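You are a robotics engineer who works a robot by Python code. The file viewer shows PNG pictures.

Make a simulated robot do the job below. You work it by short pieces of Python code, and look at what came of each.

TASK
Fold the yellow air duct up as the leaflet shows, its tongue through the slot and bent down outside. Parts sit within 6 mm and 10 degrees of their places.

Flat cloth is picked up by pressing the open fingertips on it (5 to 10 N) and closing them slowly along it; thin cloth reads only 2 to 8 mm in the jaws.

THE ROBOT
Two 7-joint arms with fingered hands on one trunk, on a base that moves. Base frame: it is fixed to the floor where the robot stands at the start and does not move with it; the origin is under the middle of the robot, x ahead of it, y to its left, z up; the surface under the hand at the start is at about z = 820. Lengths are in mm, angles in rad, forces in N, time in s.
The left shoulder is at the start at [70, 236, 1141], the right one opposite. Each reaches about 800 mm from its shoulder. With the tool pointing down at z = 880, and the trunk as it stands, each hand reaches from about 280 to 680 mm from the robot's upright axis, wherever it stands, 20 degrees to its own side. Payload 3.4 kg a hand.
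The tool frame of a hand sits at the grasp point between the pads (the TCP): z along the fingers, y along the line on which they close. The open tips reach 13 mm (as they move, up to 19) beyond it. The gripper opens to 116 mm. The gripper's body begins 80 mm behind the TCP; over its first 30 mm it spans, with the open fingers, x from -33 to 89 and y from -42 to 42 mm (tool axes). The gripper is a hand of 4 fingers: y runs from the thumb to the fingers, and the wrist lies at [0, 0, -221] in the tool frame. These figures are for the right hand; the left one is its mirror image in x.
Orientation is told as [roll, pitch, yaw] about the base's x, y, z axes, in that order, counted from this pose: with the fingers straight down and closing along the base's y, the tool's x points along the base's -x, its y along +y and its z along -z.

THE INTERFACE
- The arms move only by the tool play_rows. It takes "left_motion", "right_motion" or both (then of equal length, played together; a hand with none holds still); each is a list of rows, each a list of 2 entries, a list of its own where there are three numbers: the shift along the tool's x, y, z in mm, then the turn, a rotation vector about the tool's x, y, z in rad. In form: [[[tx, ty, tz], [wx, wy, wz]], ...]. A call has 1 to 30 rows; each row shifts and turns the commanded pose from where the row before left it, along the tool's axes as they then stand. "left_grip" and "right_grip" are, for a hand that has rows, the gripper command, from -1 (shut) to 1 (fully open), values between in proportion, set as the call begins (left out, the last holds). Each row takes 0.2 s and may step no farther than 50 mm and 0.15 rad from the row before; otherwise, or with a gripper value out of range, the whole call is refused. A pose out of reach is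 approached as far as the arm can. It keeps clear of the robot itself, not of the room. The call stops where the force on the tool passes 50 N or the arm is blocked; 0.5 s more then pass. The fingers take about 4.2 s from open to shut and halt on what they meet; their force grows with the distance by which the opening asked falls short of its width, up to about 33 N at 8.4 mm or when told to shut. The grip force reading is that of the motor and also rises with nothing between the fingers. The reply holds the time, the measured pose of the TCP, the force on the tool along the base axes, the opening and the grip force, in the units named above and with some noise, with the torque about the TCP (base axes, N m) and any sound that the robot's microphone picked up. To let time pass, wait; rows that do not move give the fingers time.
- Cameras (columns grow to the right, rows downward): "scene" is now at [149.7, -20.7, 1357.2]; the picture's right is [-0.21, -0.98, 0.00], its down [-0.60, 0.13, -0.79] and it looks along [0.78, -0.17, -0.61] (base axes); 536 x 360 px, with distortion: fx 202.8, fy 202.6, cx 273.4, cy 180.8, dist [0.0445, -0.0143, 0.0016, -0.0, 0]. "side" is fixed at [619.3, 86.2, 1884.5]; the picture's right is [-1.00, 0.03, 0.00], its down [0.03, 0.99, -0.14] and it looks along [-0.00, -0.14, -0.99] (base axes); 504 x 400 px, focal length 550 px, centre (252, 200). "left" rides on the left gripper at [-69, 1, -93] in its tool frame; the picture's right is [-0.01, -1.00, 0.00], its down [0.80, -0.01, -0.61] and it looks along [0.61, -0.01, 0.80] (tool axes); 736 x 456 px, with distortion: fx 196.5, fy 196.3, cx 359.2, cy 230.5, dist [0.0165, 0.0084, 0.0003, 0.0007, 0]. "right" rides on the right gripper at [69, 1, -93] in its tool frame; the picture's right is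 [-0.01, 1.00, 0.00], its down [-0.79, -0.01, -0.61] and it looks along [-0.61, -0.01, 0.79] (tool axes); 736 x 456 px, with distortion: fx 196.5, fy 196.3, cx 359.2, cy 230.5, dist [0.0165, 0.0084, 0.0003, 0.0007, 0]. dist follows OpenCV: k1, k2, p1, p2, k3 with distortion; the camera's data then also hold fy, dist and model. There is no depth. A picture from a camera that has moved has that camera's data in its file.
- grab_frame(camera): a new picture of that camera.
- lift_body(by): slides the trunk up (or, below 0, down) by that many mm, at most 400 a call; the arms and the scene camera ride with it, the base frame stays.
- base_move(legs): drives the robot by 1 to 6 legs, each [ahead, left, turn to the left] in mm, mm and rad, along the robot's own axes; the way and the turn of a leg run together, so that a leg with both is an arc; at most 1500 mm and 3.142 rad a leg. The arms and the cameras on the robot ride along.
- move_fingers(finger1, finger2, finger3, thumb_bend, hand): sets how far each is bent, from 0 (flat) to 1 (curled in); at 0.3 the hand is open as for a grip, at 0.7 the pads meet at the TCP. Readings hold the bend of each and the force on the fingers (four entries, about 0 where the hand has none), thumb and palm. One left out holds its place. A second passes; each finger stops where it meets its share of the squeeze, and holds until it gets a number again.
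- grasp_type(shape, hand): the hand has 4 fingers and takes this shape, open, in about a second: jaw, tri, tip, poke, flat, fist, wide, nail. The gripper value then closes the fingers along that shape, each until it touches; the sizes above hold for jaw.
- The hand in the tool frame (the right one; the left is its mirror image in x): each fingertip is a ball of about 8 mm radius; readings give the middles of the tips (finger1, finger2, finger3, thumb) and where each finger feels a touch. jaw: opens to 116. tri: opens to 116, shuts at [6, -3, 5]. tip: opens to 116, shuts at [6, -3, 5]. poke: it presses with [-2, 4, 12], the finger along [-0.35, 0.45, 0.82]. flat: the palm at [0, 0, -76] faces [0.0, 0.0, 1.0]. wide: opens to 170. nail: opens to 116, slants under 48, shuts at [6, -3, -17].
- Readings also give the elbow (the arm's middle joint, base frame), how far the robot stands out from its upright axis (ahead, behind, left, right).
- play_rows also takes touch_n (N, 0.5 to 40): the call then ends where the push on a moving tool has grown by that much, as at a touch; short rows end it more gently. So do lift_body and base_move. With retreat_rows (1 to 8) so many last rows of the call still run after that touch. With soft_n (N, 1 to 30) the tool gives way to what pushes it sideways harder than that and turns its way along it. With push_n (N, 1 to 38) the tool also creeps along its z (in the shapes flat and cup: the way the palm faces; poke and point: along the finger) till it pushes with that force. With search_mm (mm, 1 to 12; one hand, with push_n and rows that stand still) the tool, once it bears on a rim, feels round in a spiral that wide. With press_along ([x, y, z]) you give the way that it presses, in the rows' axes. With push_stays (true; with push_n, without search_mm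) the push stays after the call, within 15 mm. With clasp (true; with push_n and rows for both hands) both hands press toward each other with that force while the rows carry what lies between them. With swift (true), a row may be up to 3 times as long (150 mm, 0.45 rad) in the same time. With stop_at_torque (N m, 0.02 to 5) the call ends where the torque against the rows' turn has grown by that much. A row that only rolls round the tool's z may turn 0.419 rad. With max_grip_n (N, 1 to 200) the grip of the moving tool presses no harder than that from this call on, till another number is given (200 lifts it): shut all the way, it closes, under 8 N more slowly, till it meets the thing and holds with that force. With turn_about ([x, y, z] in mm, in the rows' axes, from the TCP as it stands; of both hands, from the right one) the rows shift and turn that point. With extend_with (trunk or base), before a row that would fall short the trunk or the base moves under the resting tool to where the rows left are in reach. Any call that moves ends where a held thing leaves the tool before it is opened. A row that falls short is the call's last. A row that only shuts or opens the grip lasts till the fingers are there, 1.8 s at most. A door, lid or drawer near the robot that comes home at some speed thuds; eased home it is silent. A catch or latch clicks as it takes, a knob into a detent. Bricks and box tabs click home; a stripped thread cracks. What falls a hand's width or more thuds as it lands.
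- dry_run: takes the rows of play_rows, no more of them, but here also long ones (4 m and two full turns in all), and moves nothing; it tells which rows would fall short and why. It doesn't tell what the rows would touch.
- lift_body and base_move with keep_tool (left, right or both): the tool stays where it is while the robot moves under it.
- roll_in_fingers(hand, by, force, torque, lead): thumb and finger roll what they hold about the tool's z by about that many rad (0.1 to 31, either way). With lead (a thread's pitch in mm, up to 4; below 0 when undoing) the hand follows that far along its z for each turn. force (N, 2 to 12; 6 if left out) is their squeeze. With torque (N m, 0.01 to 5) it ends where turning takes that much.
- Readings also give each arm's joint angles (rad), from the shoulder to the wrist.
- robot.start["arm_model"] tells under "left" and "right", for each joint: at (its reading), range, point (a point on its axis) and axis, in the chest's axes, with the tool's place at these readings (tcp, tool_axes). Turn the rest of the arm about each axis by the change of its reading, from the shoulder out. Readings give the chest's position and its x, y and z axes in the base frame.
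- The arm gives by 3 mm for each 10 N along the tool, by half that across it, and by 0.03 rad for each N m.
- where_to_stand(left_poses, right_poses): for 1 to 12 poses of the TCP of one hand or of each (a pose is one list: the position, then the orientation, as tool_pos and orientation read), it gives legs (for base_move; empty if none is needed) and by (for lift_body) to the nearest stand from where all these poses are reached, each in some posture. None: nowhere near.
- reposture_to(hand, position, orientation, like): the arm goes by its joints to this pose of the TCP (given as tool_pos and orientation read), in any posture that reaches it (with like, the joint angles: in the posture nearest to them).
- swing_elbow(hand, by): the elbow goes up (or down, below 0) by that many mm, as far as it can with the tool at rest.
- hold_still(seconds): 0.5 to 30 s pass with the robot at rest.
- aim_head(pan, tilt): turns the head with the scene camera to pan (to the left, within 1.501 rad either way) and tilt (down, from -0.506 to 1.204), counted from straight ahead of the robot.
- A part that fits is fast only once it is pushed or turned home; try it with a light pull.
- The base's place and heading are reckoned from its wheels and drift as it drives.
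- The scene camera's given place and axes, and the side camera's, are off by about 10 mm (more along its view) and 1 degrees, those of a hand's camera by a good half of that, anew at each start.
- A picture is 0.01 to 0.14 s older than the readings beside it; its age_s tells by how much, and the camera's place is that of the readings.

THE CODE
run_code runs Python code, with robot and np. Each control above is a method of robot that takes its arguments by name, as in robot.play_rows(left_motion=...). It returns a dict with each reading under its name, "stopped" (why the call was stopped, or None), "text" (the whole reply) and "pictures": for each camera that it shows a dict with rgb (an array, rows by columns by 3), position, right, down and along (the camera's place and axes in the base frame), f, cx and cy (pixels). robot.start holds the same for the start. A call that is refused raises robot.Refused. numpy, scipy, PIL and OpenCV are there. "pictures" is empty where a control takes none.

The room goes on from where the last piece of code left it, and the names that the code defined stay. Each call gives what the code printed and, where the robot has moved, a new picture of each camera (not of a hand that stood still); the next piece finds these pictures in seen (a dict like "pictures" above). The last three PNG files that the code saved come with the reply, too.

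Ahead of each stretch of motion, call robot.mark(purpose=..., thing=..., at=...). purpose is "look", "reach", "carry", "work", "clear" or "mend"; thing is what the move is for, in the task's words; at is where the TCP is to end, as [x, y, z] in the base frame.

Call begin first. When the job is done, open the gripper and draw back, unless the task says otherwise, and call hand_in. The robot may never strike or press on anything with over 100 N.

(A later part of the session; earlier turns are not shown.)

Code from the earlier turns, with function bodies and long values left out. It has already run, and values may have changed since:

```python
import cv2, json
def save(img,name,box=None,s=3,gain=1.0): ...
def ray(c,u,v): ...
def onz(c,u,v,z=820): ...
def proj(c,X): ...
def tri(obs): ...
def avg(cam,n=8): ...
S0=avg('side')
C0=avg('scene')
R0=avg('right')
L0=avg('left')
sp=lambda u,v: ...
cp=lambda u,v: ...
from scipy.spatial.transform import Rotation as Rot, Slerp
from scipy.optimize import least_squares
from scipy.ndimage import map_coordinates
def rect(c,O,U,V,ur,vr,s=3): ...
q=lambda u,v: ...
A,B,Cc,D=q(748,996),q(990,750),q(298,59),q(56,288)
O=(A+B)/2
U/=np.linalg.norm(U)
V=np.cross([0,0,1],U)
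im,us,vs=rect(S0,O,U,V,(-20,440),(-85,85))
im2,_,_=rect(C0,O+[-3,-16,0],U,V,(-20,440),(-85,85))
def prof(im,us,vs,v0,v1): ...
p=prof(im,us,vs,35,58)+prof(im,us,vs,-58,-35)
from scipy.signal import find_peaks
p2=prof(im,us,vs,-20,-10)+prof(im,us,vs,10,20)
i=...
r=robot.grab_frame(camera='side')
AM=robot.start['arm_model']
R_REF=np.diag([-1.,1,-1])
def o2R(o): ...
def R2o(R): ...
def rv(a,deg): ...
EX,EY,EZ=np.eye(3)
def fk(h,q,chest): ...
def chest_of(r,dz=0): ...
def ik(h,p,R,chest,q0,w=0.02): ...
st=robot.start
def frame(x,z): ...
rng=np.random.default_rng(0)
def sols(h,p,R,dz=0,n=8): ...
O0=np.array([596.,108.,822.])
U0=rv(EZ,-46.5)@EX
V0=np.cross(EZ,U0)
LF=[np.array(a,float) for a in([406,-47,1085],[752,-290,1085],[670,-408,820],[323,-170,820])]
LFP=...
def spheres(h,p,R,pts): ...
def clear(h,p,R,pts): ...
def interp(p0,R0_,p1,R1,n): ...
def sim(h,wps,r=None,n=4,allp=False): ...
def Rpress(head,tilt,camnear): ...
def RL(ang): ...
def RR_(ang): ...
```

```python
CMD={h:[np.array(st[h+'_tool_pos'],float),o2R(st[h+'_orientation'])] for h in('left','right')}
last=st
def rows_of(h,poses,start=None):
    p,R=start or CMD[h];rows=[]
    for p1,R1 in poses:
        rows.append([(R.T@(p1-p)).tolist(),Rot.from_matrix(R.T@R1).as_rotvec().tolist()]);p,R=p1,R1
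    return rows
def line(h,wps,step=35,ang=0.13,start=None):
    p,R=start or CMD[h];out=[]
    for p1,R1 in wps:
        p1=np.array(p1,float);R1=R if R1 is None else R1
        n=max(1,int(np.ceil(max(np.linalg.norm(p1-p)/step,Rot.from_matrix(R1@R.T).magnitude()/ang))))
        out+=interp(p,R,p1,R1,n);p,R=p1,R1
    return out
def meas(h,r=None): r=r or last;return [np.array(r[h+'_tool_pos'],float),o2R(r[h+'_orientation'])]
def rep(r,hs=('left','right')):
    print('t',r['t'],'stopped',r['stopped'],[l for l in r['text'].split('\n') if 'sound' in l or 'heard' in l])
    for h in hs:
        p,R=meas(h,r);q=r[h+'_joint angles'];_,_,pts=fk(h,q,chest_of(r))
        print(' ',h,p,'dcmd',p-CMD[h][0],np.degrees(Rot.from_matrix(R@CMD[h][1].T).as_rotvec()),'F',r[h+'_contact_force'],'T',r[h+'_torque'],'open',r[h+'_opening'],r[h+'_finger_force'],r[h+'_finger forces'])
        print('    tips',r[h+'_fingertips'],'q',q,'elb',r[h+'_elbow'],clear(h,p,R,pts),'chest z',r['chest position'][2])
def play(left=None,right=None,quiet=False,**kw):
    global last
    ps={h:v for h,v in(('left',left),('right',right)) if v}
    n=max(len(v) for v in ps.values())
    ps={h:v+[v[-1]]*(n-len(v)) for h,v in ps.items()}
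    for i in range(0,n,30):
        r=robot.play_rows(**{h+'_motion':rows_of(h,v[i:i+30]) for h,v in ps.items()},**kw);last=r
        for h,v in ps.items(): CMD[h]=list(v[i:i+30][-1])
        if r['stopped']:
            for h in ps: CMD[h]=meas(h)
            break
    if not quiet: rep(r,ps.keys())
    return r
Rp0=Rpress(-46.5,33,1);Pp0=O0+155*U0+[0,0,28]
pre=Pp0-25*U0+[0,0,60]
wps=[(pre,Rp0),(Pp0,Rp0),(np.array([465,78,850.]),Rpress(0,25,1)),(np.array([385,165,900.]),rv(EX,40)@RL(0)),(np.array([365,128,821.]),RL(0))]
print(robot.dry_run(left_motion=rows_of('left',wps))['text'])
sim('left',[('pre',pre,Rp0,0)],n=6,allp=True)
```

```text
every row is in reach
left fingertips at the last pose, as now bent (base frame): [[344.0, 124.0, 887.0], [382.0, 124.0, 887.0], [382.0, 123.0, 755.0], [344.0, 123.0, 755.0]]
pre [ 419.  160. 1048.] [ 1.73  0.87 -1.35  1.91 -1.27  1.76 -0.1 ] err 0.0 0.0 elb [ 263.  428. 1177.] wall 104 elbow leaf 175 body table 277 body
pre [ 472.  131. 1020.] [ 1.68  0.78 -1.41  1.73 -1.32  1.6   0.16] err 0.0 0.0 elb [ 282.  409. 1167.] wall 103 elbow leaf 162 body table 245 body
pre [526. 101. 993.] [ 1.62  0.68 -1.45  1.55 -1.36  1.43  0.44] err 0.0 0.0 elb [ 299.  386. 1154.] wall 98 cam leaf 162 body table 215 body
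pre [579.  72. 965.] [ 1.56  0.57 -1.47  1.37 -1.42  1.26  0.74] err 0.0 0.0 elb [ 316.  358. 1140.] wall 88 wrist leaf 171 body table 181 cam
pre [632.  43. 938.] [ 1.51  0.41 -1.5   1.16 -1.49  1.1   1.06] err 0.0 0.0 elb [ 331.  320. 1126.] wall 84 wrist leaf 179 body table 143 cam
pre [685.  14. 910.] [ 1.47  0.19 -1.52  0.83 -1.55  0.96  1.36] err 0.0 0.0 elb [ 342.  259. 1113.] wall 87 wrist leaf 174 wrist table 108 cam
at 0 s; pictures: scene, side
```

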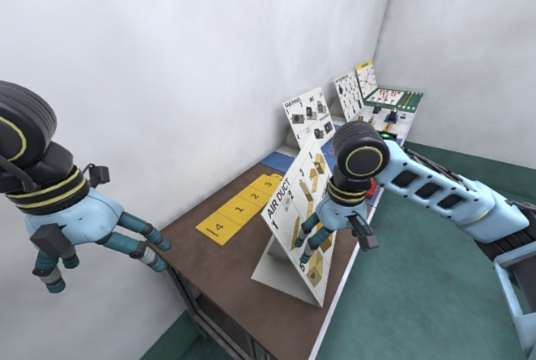

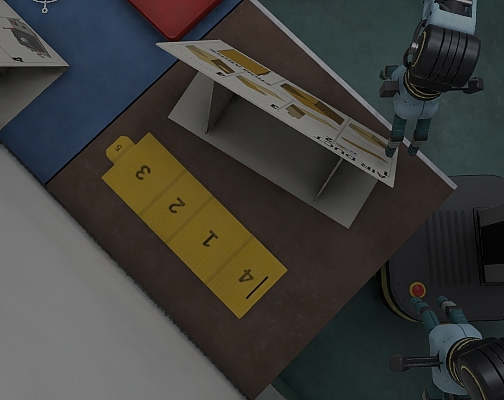

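```python
lu=(LF[2]-LF[3]);lu/=np.linalg.norm(lu);lv=LF[0]-LF[3];lv-=lu*(lv@lu);lv/=np.linalg.norm(lv)
ims=[rect(c,LF[3],lu,lv,(-20,460),(-20,330),2)[0] for c in(C0,R0)]
save(np.vstack(ims),'a.png',None,1)
robot.mark(purpose='reach',thing='yellow air duct sheet, panel 1',at=Pp0.tolist())
r=play(left=line('left',[(pre,Rp0)]),left_grip=0.2)
L1=avg('left');save(L1['rgb'][::-1,::-1],'b.png',None,2)
```

```text
t 5.0 stopped None []
  left [685.5  15.2 909.9] dcmd [ 0.01  1.5  -0.1 ] [-0.05 -0.12 -0.31] F [-0.3, 0.3, -0.9] T [0.02, 0.0, -0.03] open 69.2 0.1 [0.0, 0.0, 0.0, 0.1, 0.0, 0.0]
    tips [[-18.8, 43.4, 5.3], [19.2, 42.8, 5.6], [19.6, -42.9, 5.0], [-19.0, -43.8, 5.3]] q [1.457, 0.215, -1.503, 0.876, -1.581, 0.962, 1.379] elb [343.3, 265.5, 1112.1] wall 89 wrist leaf 173 wrist table 108 cam chest z 1142.0
at 5 s; pictures: scene, left, side, a.png, b.png
```

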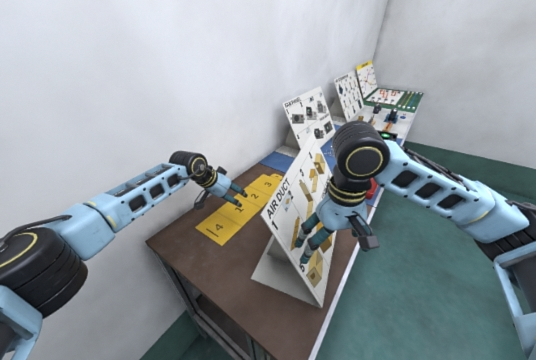

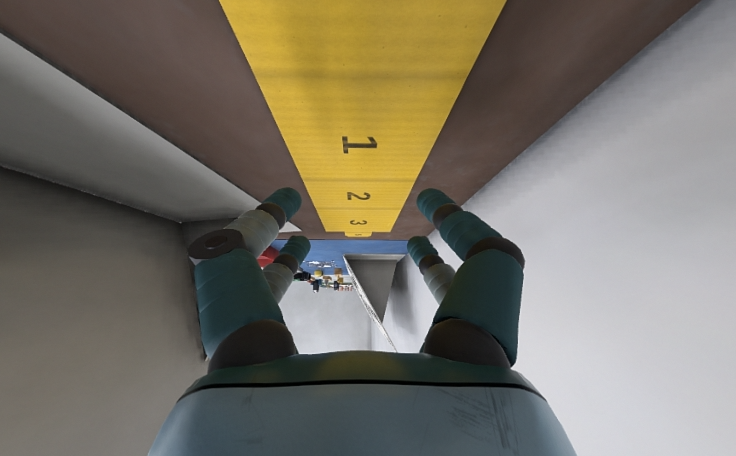

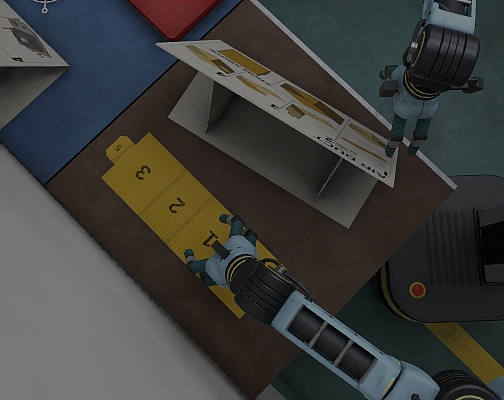

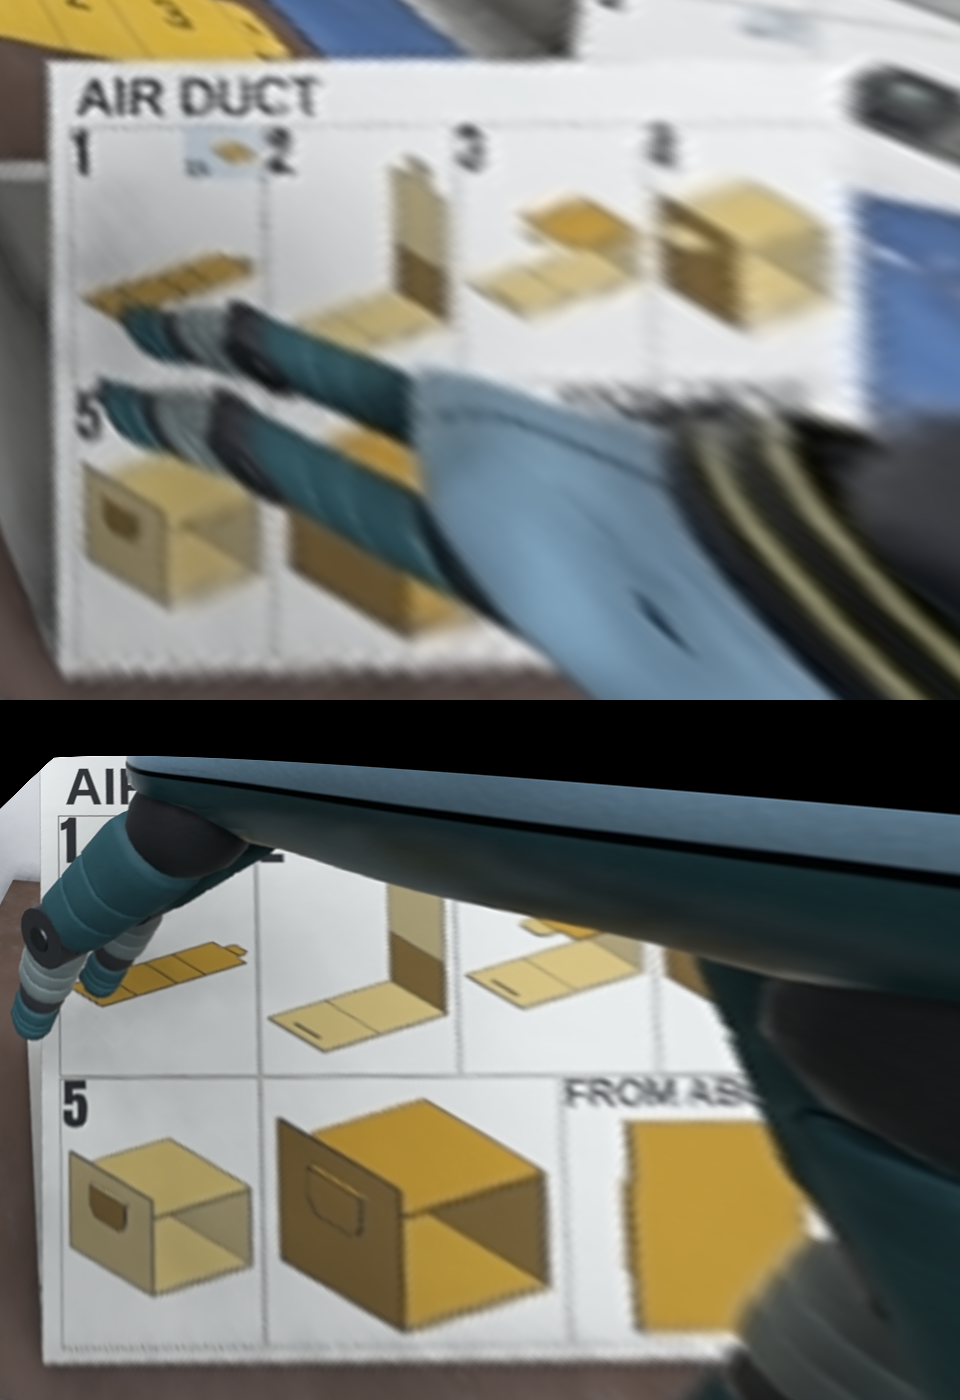

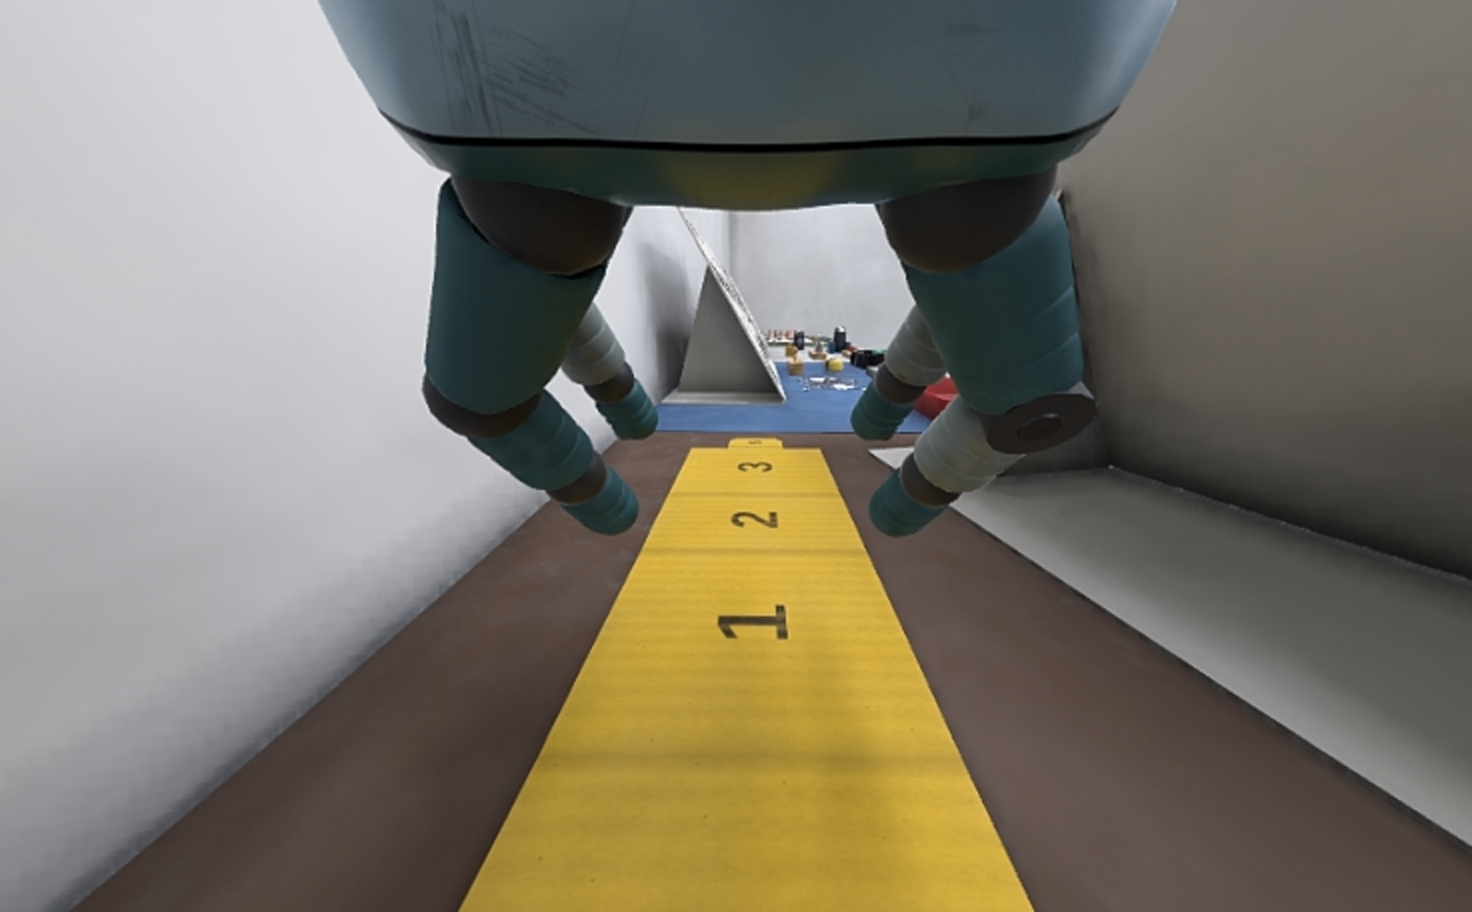

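```python
Pp0=O0+152*U0+2*V0+[0,0,23]
r=play(left=line('left',[(Pp0+[0,0,14],Rp0)],step=20),quiet=True)
L2=avg('left')
r=play(left=line('left',[(Pp0+[0,0,-12],Rp0)],step=2.5),touch_n=3)
p,R=meas('left');print([(p+R@np.array(t)).round(1) for t in r['left_fingertips']]);print(r['text'])
L3=avg('left')
ims=[rect(c,O0,U0,V0,(40,450),(-200,170),1.6)[0] for c in(L1,L2)]
save(np.hstack(ims),'a.png',None,1)
```

```text
t 8.9 stopped stopped in row 8 (left hand): the force on the tool changed by as much as was asked; the commanded pose now lies on the row's line, as far along as the tool got []
  left [699.8  -0.7 846. ] dcmd [0. 0. 0.] [0. 0. 0.] F [-0.1, -0.1, 0.4] T [-0.03, 0.04, -0.01] open 69.1 0.1 [0.6, 0.0, 0.1, 0.0, 0.0, 0.1]
    tips [[-18.8, 43.4, 5.3], [19.2, 42.8, 5.6], [19.6, -42.9, 5.0], [-19.2, -43.4, 4.5]] q [1.351, -0.014, -1.471, 0.469, -1.532, 0.881, 1.145] elb [336.2, 204.5, 1084.9] wall 87 wrist leaf 151 fore table 44 cam chest z 1141.9
[array([659.4, -21.1, 831.4]), array([681.7, -44. , 851.8]), array([744.2,  14.7, 852.4]), array([722.1,  39. , 831.7])]
t: 8.9
left_tool_pos: [699.8, -0.7, 846.0]
left_orientation: [0.001, 0.576, 2.326]
left_contact_force: [-0.1, -0.1, 0.4]
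left_torque: [-0.03, 0.04, -0.01]
left_opening: 69.1
left_finger_force: 0.1
left_shape: jaw
left_bend: [0.46, 0.46, 0.46, 0.46]
left_finger forces: [0.6, 0.0, 0.1, 0.0, 0.0, 0.1]
left_fingertips: [[-18.8, 43.4, 5.3], [19.2, 42.8, 5.6], [19.6, -42.9, 5.0], [-19.2, -43.4, 4.5]]
left_touch: [[-22.2, 46.6, 12.4], -, -, -]
left_joint angles: [1.351, -0.014, -1.471, 0.469, -1.532, 0.881, 1.145]
left_elbow: [336.2, 204.5, 1084.9]
right_tool_pos: [368.1, -185.3, 1005.4]
right_orientation: [0.0, 0.002, 0.002]
right_contact_force: [-0.9, -0.5, 0.8]
right_torque: [0.01, -0.04, 0.05]
right_opening: 115.8
right_finger_force: 0.0
right_shape: jaw
right_bend: [0.3, 0.3, 0.3, 0.3]
right_finger forces: [0.0, 0.1, 0.1, 0.0, 0.0, 0.1]
right_fingertips: [[18.5, 65.9, 4.4], [-18.7, 66.3, 4.7], [-18.7, -65.6, 4.5], [18.9, -66.1, 4.8]]
right_joint angles: [1.243, 0.901, -0.909, 2.211, 1.644, -2.011, -0.312]
right_elbow: [256.1, -436.5, 1100.4]
left joints allow a turn about the tool's z of: [4.189, -1.745]
trunk travel left (down, up): [-648.0, 292.0]
robot x, y, heading: [1.4, -0.7, 0.003]
stands out: [757.0, 263.0, 289.0, 510.0]
chest position: [3.6, -1.2, 1141.9]
chest axes: [[1.0, 0.0, -0.0031], [0.0, 1.0, 0.0007], [0.0031, -0.0007, 1.0]]
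head pan, tilt: [-0.211, 0.653]
stopped in row 8 (left hand): the force on the tool changed by as much as was asked; the commanded pose now lies on the row's line, as far along as the tool got
at 9 s; pictures: scene, left, side, a.png
```

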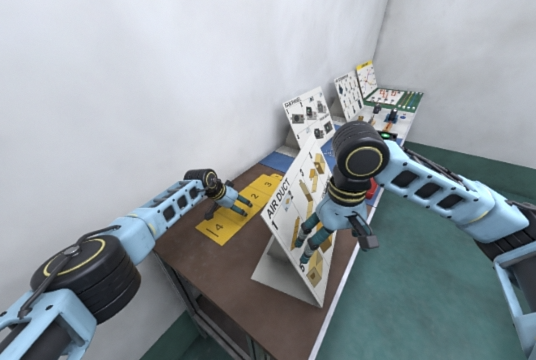

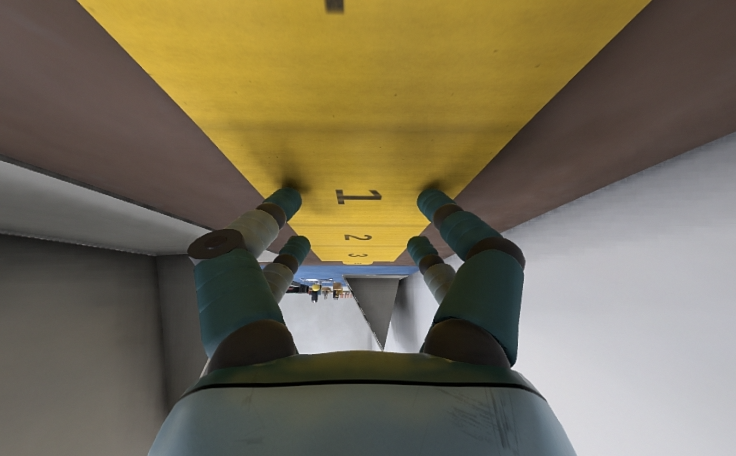

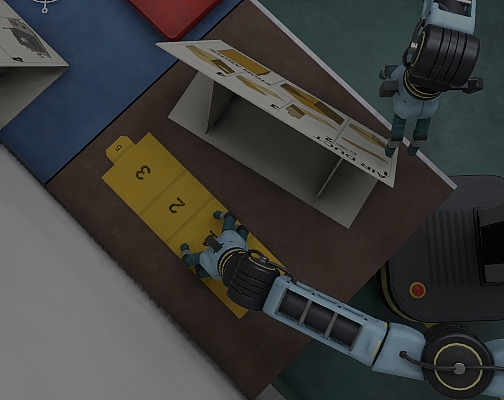

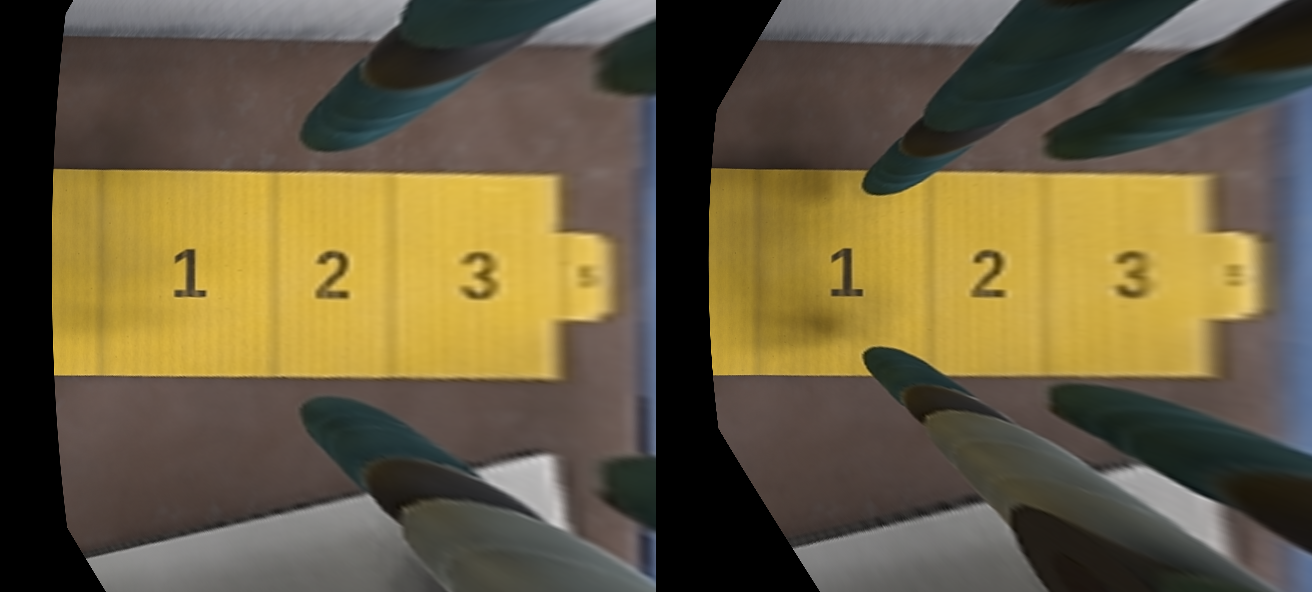

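```python
Pe=np.array([455,79,846.]);Re=Rpress(0,33,1)
print(robot.dry_run(left_motion=rows_of('left',[(Pe,Re)]))['text'])
sim('left',[('drag',Pe,Re,0)],r=last,n=4,allp=True)
robot.mark(purpose='work',thing='yellow air duct sheet, slide panel 4 over the table end',at=Pe.tolist())
path=interp(*CMD['left'],Pe,Re,24)
dn=(CMD['left'][1].T@(-EZ)).tolist()
r=play(left=[tuple(CMD['left'])]*4+path[:12],push_n=7,press_along=dn)
print(r['text'][-400:])
save(avg('side',3)['rgb'],'a.png',None,2,1.8)
```

```text
every row is in reach
left fingertips at the last pose, as now bent (base frame): [[442.0, 35.0, 831.0], [474.0, 35.0, 852.0], [474.0, 121.0, 852.0], [442.0, 121.0, 832.0]]
drag [639.  19. 846.] [ 1.33  0.36 -1.55  1.24 -1.96  0.88  1.93] err 0.0 0.0 elb [ 329.  304. 1079.] wall 136 body leaf 135 wrist table 44 cam
drag [577.  39. 846.] [ 1.29  0.52 -1.55  1.64 -2.25  1.05  2.43] err 0.0 0.0 elb [ 312.  347. 1072.] wall 124 elbow leaf 96 wrist table 44 cam
drag [516.  59. 846.] [ 1.21  0.62 -1.53  1.93 -2.44  1.28  2.78] err 0.0 0.0 elb [ 296.  369. 1058.] wall 120 elbow leaf 81 wrist table 44 cam
drag [455.  79. 846.] [ 1.    0.65 -1.41  2.15 -2.62  1.57  2.99] err 0.0 0.0 elb [ 272.  377. 1019.] wall 133 elbow leaf 93 wrist table 50 cam
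t 12.9 stopped None []
  left [576.9  38.8 845.1] dcmd [-0.5  -0.35 -0.9 ] [ 0.28 -0.25 -0.04] F [2.4, -1.2, 5.0] T [0.19, -0.1, -0.13] open 68.6 0.0 [0.1, 0.0, 0.0, 0.0, 6.2, 0.0]
    tips [[-18.8, 43.4, 5.3], [19.2, 42.8, 5.6], [19.6, -42.9, 5.0], [-19.5, -41.6, 4.1]] q [1.407, 0.52, -1.707, 1.649, -2.204, 0.974, 2.506] elb [316.0, 345.9, 1097.6] wall 120 elbow leaf 94 wrist table 43 cam chest z 1142.0
21, 1.644, -2.011, -0.312]
right_elbow: [254.3, -436.3, 1097.1]
left joints allow a turn about the tool's z of: [5.934, -1.222]
trunk travel left (down, up): [-648.0, 292.0]
robot x, y, heading: [1.4, -0.7, 0.003]
stands out: [624.0, 263.0, 412.0, 510.0]
chest position: [3.3, -1.2, 1142.0]
chest axes: [[1.0, 0.0, -0.0028], [0.0, 1.0, 0.0007], [0.0028, -0.0007, 1.0]]
head pan, tilt: [-0.211, 0.653]
at 13 s; pictures: scene, left, side, a.png
```

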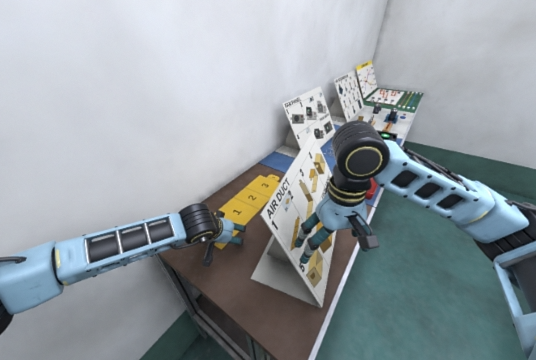

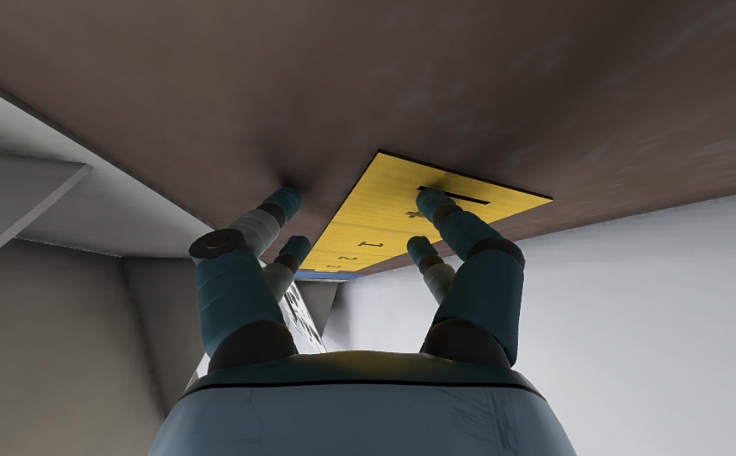

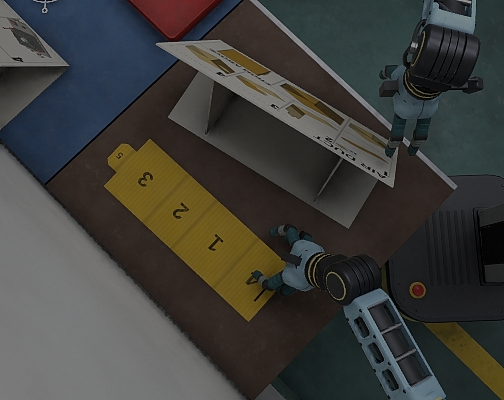

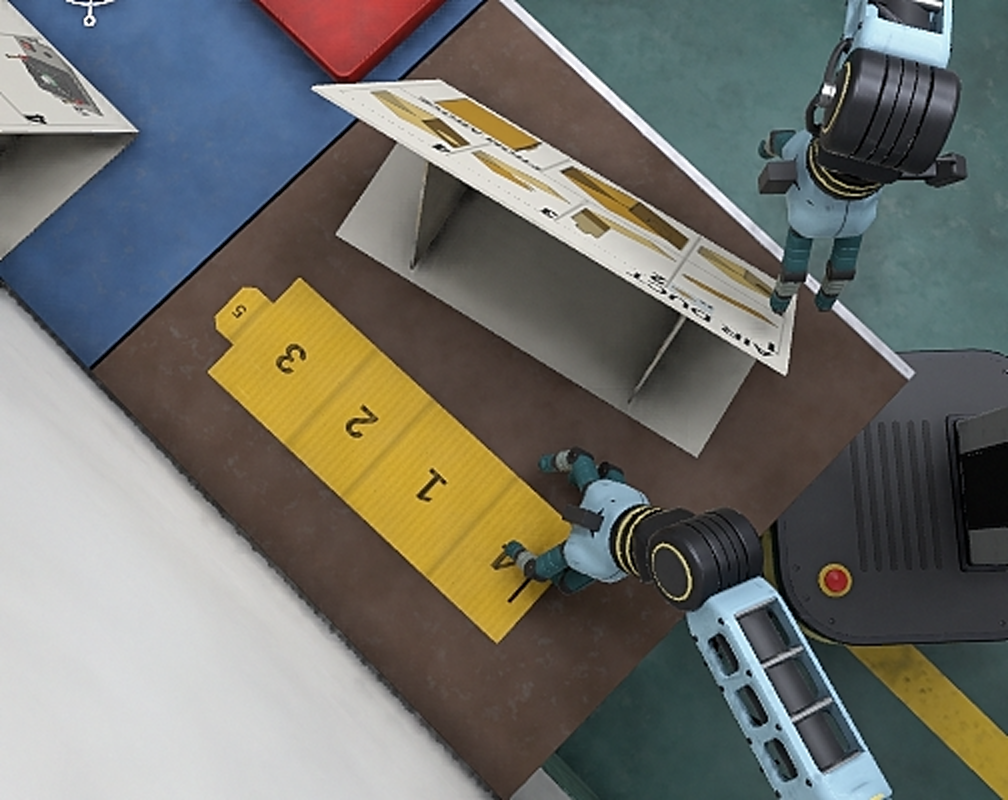

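```python
print(r['text'][:700])
L4=avg('left',12);S4=avg('side')
save(L4['rgb'][::-1,::-1],'a.png',(170,180,450,320),5,1.4)
p,R=meas('left');print([(p+R@np.array(t)).round(1) for t in r['left_fingertips']])
im,us,vs=rect(L4,O0+[0,0,1],U0,V0,(-40,130),(-90,90),5);save(im,'b.png',None,1,1.4)
```

```text
t: 12.9
left_tool_pos: [576.9, 38.8, 845.1]
left_orientation: [-0.007, 0.578, 2.729]
left_contact_force: [2.4, -1.2, 5.0]
left_torque: [0.19, -0.1, -0.13]
left_opening: 68.6
left_finger_force: 0.0
left_shape: jaw
left_bend: [0.46, 0.46, 0.46, 0.47]
left_finger forces: [0.1, 0.0, 0.0, 0.0, 6.2, 0.0]
left_fingertips: [[-18.8, 43.4, 5.3], [19.2, 42.8, 5.6], [19.6, -42.9, 5.0], [-19.5, -41.6, 4.1]]
left_touch: [-, -, -, [-23.2, -46.8, 11.3]]
left_joint angles: [1.407, 0.52, -1.707, 1.649, -2.204, 0.974, 2.506]
left_elbow: [316.0, 345.9, 1097.6]
right_tool_pos: [368.0, -185.4, 1005.6]
right_orientation: [0.0, 0.002, 0.002]
right_contact_force: [-0.7, 0.0, 0.1]
right_torque: [0.04, -0.01, 0.0]
rig
[array([547.9,   4.2, 830.1]), array([577.4,  -8.1, 850.6]), array([611.5,  70.5, 851.9]), array([580.5,  82.6, 831.3])]
at 13 s; pictures: a.png, b.png
```

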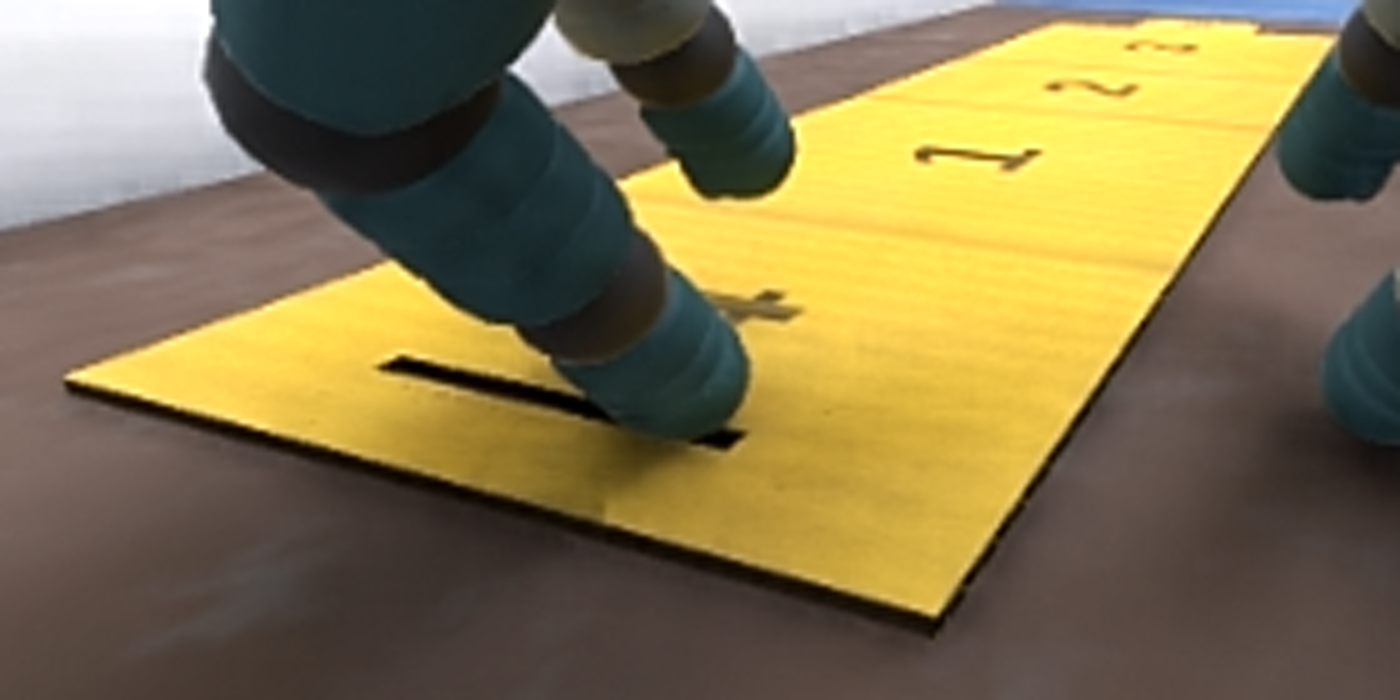

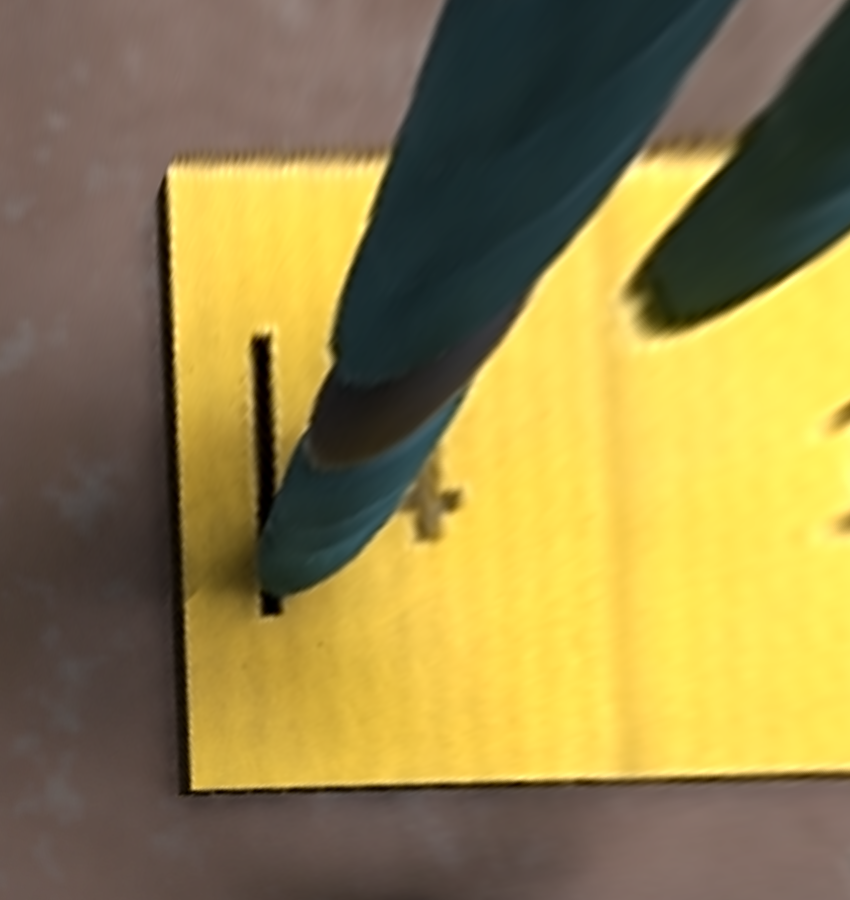

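```python
def uv(p): return np.array([(p-O0)@U0,(p-O0)@V0])
def W(u,v,z): p=O0+u*U0+v*V0;p[2]=z;return p
OUT=np.array([(0,-65.3),(0,65.3),(386.5,65.3),(386.5,28),(410,28),(420,21),(420,-21),(410,-28),(386.5,-28),(386.5,-65.3)])
def sheetpose(S,x0):
    im=S['rgb'].astype(float);y=(im[...,0]+im[...,1])/2-im[...,2]
    pts=[];ns=[]
    for a,b in zip(OUT,np.roll(OUT,-1,0)):
        L=np.linalg.norm(b-a);d=(b-a)/L
        for t in np.arange(3,L-2,5): pts.append(a+d*t);ns.append([-d[1],d[0]])
    pts=np.array(pts);ns=np.array(ns)
    def val(x,P_):
        u=rv(EZ,x[2])@EX;v=np.cross(EZ,u);X=np.array([x[0],x[1],822])+P_[:,:1]*u+P_[:,1:]*v
        q=proj(S,X);return map_coordinates(y,[q[:,1],q[:,0]],order=1)
    from scipy.optimize import minimize
    x=np.array(x0,float)
    for w in(25,12,5,2):
        x=minimize(lambda x:-sum((val(x,pts-k*ns)-val(x,pts+k*ns)).sum() for k in(w,w*.66,w*.33)),x,method='Nelder-Mead',options={'initial_simplex':x+np.vstack([np.zeros(3),np.diag([w,w,w/4])])}).x
    return x
print(sheetpose(S0,[598,114,-47]),sheetpose(S4,[585,118,-45]))
p,R=meas('left');th=p+R@np.array(last['left_fingertips'][3]);off=p-th;print(uv(th))
CMD['left'][0][2]=p[2]
z=th[2]
wps=[(W(-70,-45,z)+off,None),(W(-95,-62,z)+off,None),(W(-108,-90,z)+off,None)]
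robot.mark(purpose='work',thing='yellow air duct sheet, tow it by the slot to the table end',at=wps[-1][0].tolist())
r=play(left=line('left',wps,step=8),push_n=3.5,press_along=dn)
p,R=meas('left');th=p+R@np.array(last['left_fingertips'][3]);print(th,uv(th))
S5=avg('side',3);save(S5['rgb'],'a.png',None,2,1.8)
```

```text
[598.49 114.25 -46.84] [583.63 117.95 -44.41]
[  7.74 -28.67]
t 17.2 stopped None []
  left [452.8  80.9 844.1] dcmd [ 0.06  0.36 -1.  ] [ 0.28 -0.25  0.13] F [0.3, 0.5, 5.2] T [0.28, -0.1, -0.06] open 70.6 0.1 [0.0, 0.1, 0.1, 0.0, 6.3, 0.0]
    tips [[-19.6, 41.3, 4.1], [19.2, 42.8, 5.6], [19.6, -42.9, 5.0], [-18.3, -43.8, 5.3]] q [1.326, 0.833, -1.719, 2.218, -2.445, 1.148, 2.749] elb [269.3, 423.0, 1089.1] wall 107 elbow leaf 135 wrist table 55 body chest z 1141.5
[458.7  126.13 829.92] [-107.66  -87.12]
at 17 s; pictures: scene, left, side, a.png
```

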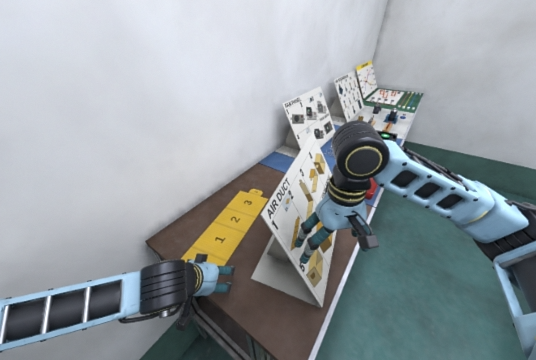

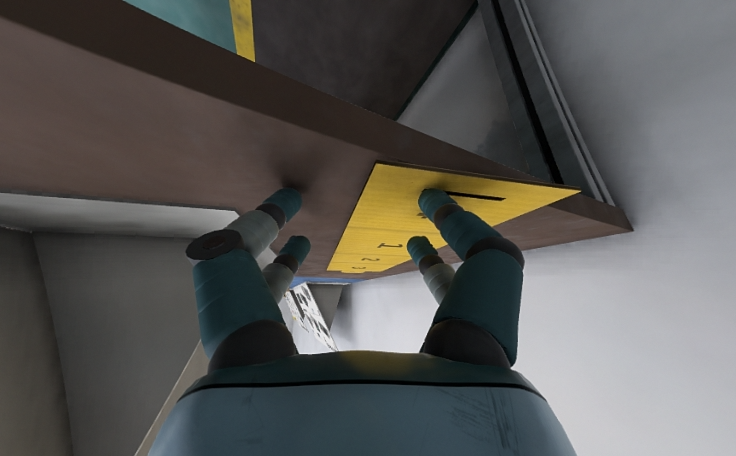

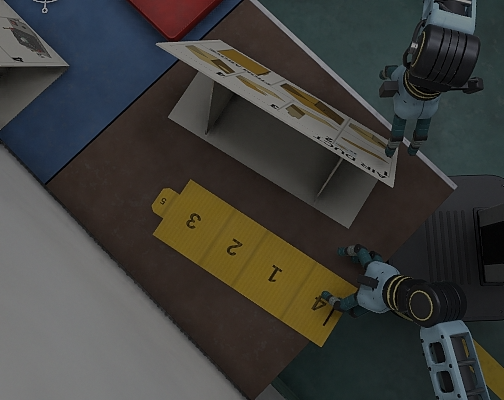

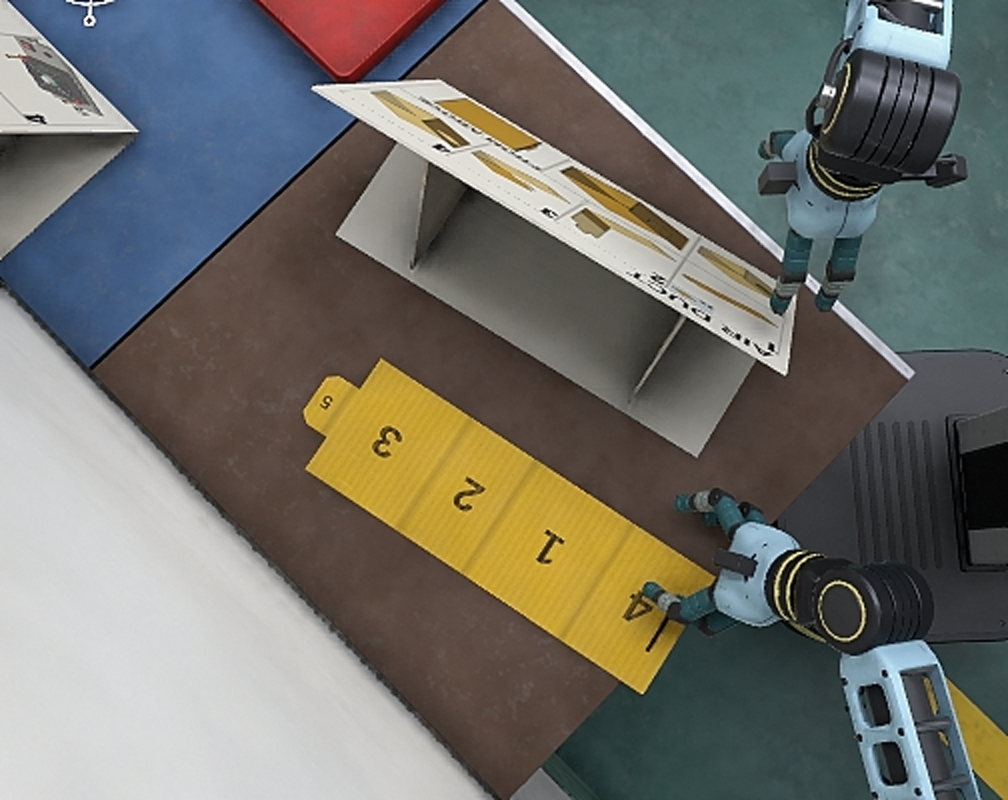

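```python
x5=sheetpose(S5,[460,160,-35]);print(x5)
L5=avg('left',4)
for px in((0,31),(255,122),(375,161),(633,231)): print('edge',uv(onz(L5,*px,821.3)))
print('leafcorner',uv(onz(L5,235,211,823)),'sheet corners',uv(onz(L5,376,163,823)),uv(onz(L5,581,190,823)))
def tow(path,a0,L):
    a=np.radians(a0);out=[]
    for p0,p1 in zip(path[:-1],path[1:]):
        p0=np.array(p0,float);p1=np.array(p1,float);n=int(np.linalg.norm(p1-p0)/2)+1;d=(p1-p0)/n
        for k in range(n):
            b=a+np.radians(8.5);a-=(d@[-np.sin(b),np.cos(b)])/L;out.append((*(p0+d*(k+1)),a))
    return np.array(out)
for L in(300,400,500,600): print(L,np.degrees(tow([(8,-29),(-70,-45),(-95,-62),(-108,-87)],2.3,L)[-1,2]))
for path in([(-108,-87),(-115,-170),(-180,-200)],[(-108,-87),(-115,-150),(-150,-185),(-182,-205)],[(-108,-87),(-115,-165),(-140,-185),(-185,-215)]):
  for L in(400,500):
    o=tow(path,11.2,L);u,v,a=o.T
    cl=((-35-u)*np.sin(a)-(-204-v)*np.cos(a)-38)
    u,v,a=o[-1]
    print(path[-1],L,'alpha',np.degrees(a).round(1),'leaf cl',cl.min().round(),'far tip u',(u+58*np.cos(a)-76*np.sin(a)).round(),'wrist v',[(v+40*np.sin(a)+77*np.cos(a)+221*np.cos(a+np.radians(g))).round() for g in(0,10,15)])
```

```text
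[456.54 162.49 -35.26]
edge [-112.51 -232.26]
edge [-111.53 -179.89]
edge [-110.42 -127.96]
edge [-115.03  139.62]
leafcorner [ -22.02 -197.19] sheet corners [-111.18 -127.87] [-136.18   -5.58]
300 8.632072929310416
400 7.122263271532197
500 6.193308559383374
600 5.56426509860613
(-180, -200) 400 alpha 20.7 leaf cl 17.0 far tip u -153.0 wrist v [np.float64(93.0), np.float64(76.0), np.float64(66.0)]
(-180, -200) 500 alpha 19.1 leaf cl 13.0 far tip u -150.0 wrist v [np.float64(95.0), np.float64(79.0), np.float64(69.0)]
(-182, -205) 400 alpha 21.3 leaf cl 14.0 far tip u -156.0 wrist v [np.float64(87.0), np.float64(70.0), np.float64(59.0)]
(-182, -205) 500 alpha 19.6 leaf cl 10.0 far tip u -153.0 wrist v [np.float64(89.0), np.float64(73.0), np.float64(63.0)]
(-185, -215) 400 alpha 22.1 leaf cl 8.0 far tip u -160.0 wrist v [np.float64(76.0), np.float64(59.0), np.float64(48.0)]
(-185, -215) 500 alpha 20.3 leaf cl 4.0 far tip u -157.0 wrist v [np.float64(78.0), np.float64(62.0), np.float64(51.0)]
at 17 s; pictures: none, as the robot has not moved
```

```python
path=[(-108,-87),(-111,-160),(-135,-186),(-168,-208)]
for L in(200,260):
    o=tow(path,11.2,L);u,v,a=o.T
    cl=((-29-u)*np.sin(a)-(-200-v)*np.cos(a)-38);u,v,a=o[-1]
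    print(L,'alpha',np.degrees(a).round(1),'leaf cl',cl.min().round(),'far tip u',(u+58*np.cos(a)-76*np.sin(a)).round(),'wrist v',(v+40*np.sin(a)+298*np.cos(a)).round())
p,R=meas('left');tt=np.array([-19,-43.4,5.]);Rc=CMD['left'][1]
R1=rv(rv(EZ,-23)@EX,-3)@Rc
print('finger1 above thumb',(R1@[0,86.8,0])[2])
z=(p+R@tt)[2];CMD['left'][0][2]=p[2];print(z)
pose=lambda u,v,z:(W(u,v,z)-R1@tt,R1)
robot.mark(purpose='work',thing='yellow air duct sheet, tow panel 4 over the table end',at=pose(-168,-208,z)[0].tolist())
r=play(left=line('left',[pose(-111,-160,z)],step=8),push_n=3,press_along=dn)
S6=avg('side',3);print(sheetpose(S6,[400,110,-22]))
p,R=meas('left');print(p+R@tt,uv(p+R@tt))
```

```text
200 alpha 29.7 leaf cl 24.0 far tip u -155.0 wrist v 71.0
260 alpha 26.7 leaf cl 17.0 far tip u -150.0 wrist v 76.0
finger1 above thumb 4.579380640049049
829.7861168109432
t 19.6 stopped None []
  left [396.7  34.9 846.2] dcmd [-2.06  0.84 -0.4 ] [-0.01 -0.53  0.08] F [1.4, 1.6, 3.0] T [0.2, -0.05, 0.01] open 70.9 0.0 [0.1, 0.1, 0.0, 0.1, 4.6, 0.0]
    tips [[-19.6, 41.3, 4.1], [19.2, 42.8, 5.6], [19.6, -42.9, 5.0], [-18.3, -43.8, 5.3]] q [1.25, 0.716, -1.703, 2.327, -2.541, 1.281, 2.923] elb [283.4, 392.1, 1066.3] wall 113 elbow leaf 113 body table 58 body chest z 1141.5
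[399.02 118.8  -21.99]
[401.57  79.22 829.43] [-112.96 -160.85]
at 20 s; pictures: scene, left, side
```

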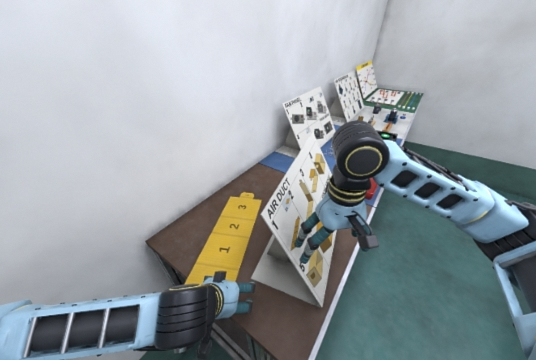

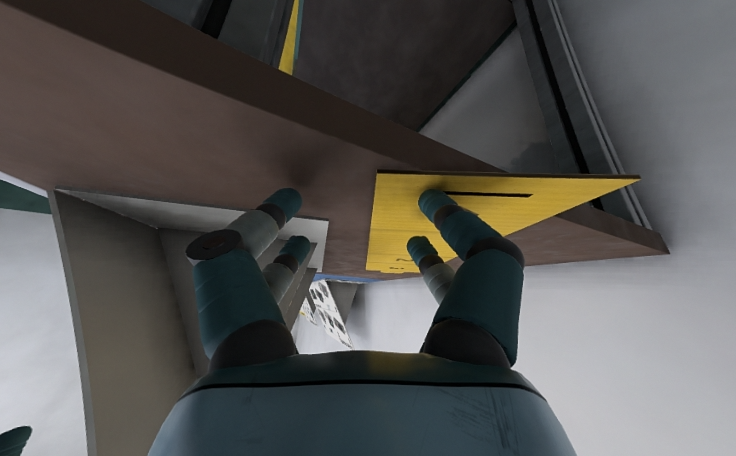

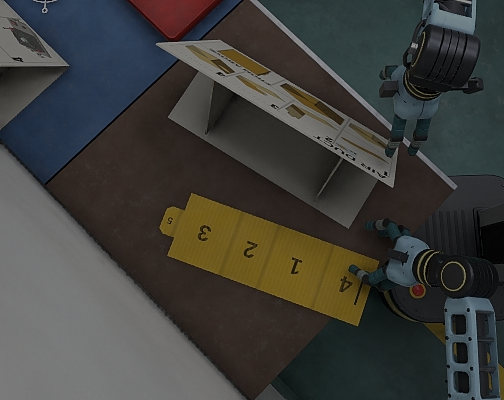

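```python
CMD['left'][0][2]=meas('left')[0][2]-0.5
ax=rv(EZ,-23)@EY
R2=rv(ax,3)@R1;R3=rv(ax,7)@R1
wps=[(W(-135,-186,828.8)-R2@tt,R2),(W(-165,-212,827.3)-R3@tt,R3)]
ps=line('left',wps,step=6)
print(R3[:,2],robot.dry_run(left_motion=rows_of('left',ps))['text'])
r=play(left=ps)
S6=avg('side',3);x6=sheetpose(S6,[330,120,-17]);print(x6)
p,R=meas('left');print(p+R@tt,uv(p+R@tt));L6=avg('left',4)
save(S6['rgb'],'a.png',None,2,1.8)
```

```text
[ 0.38 -0.22 -0.9 ] every row is in reach
left fingertips at the last pose, as now bent (base frame): [[295.0, 2.0, 831.0], [327.0, -11.0, 847.0], [360.0, 68.0, 843.0], [330.0, 81.0, 826.0]]
t 23.6 stopped None []
  left [325.1  36.9 841.9] dcmd [-0.57  0.23 -0.51] [-0.25  0.05 -0.  ] F [-0.4, -0.6, -0.1] T [0.01, 0.0, 0.0] open 69.8 0.2 [0.0, 0.0, 0.0, 0.0, 0.6, 0.1]
    tips [[-19.6, 41.3, 4.1], [19.2, 42.8, 5.6], [19.6, -42.9, 5.0], [-19.5, -42.9, 5.2]] q [1.091, 0.691, -1.62, 2.468, -2.517, 1.491, 2.953] elb [272.3, 388.2, 1034.5] wall 125 elbow leaf 131 body table 71 body chest z 1141.2
[313.99 117.64  -2.27]
[328.06  81.91 826.59] [-165.51 -212.31]
at 24 s; pictures: scene, left, side, a.png
```

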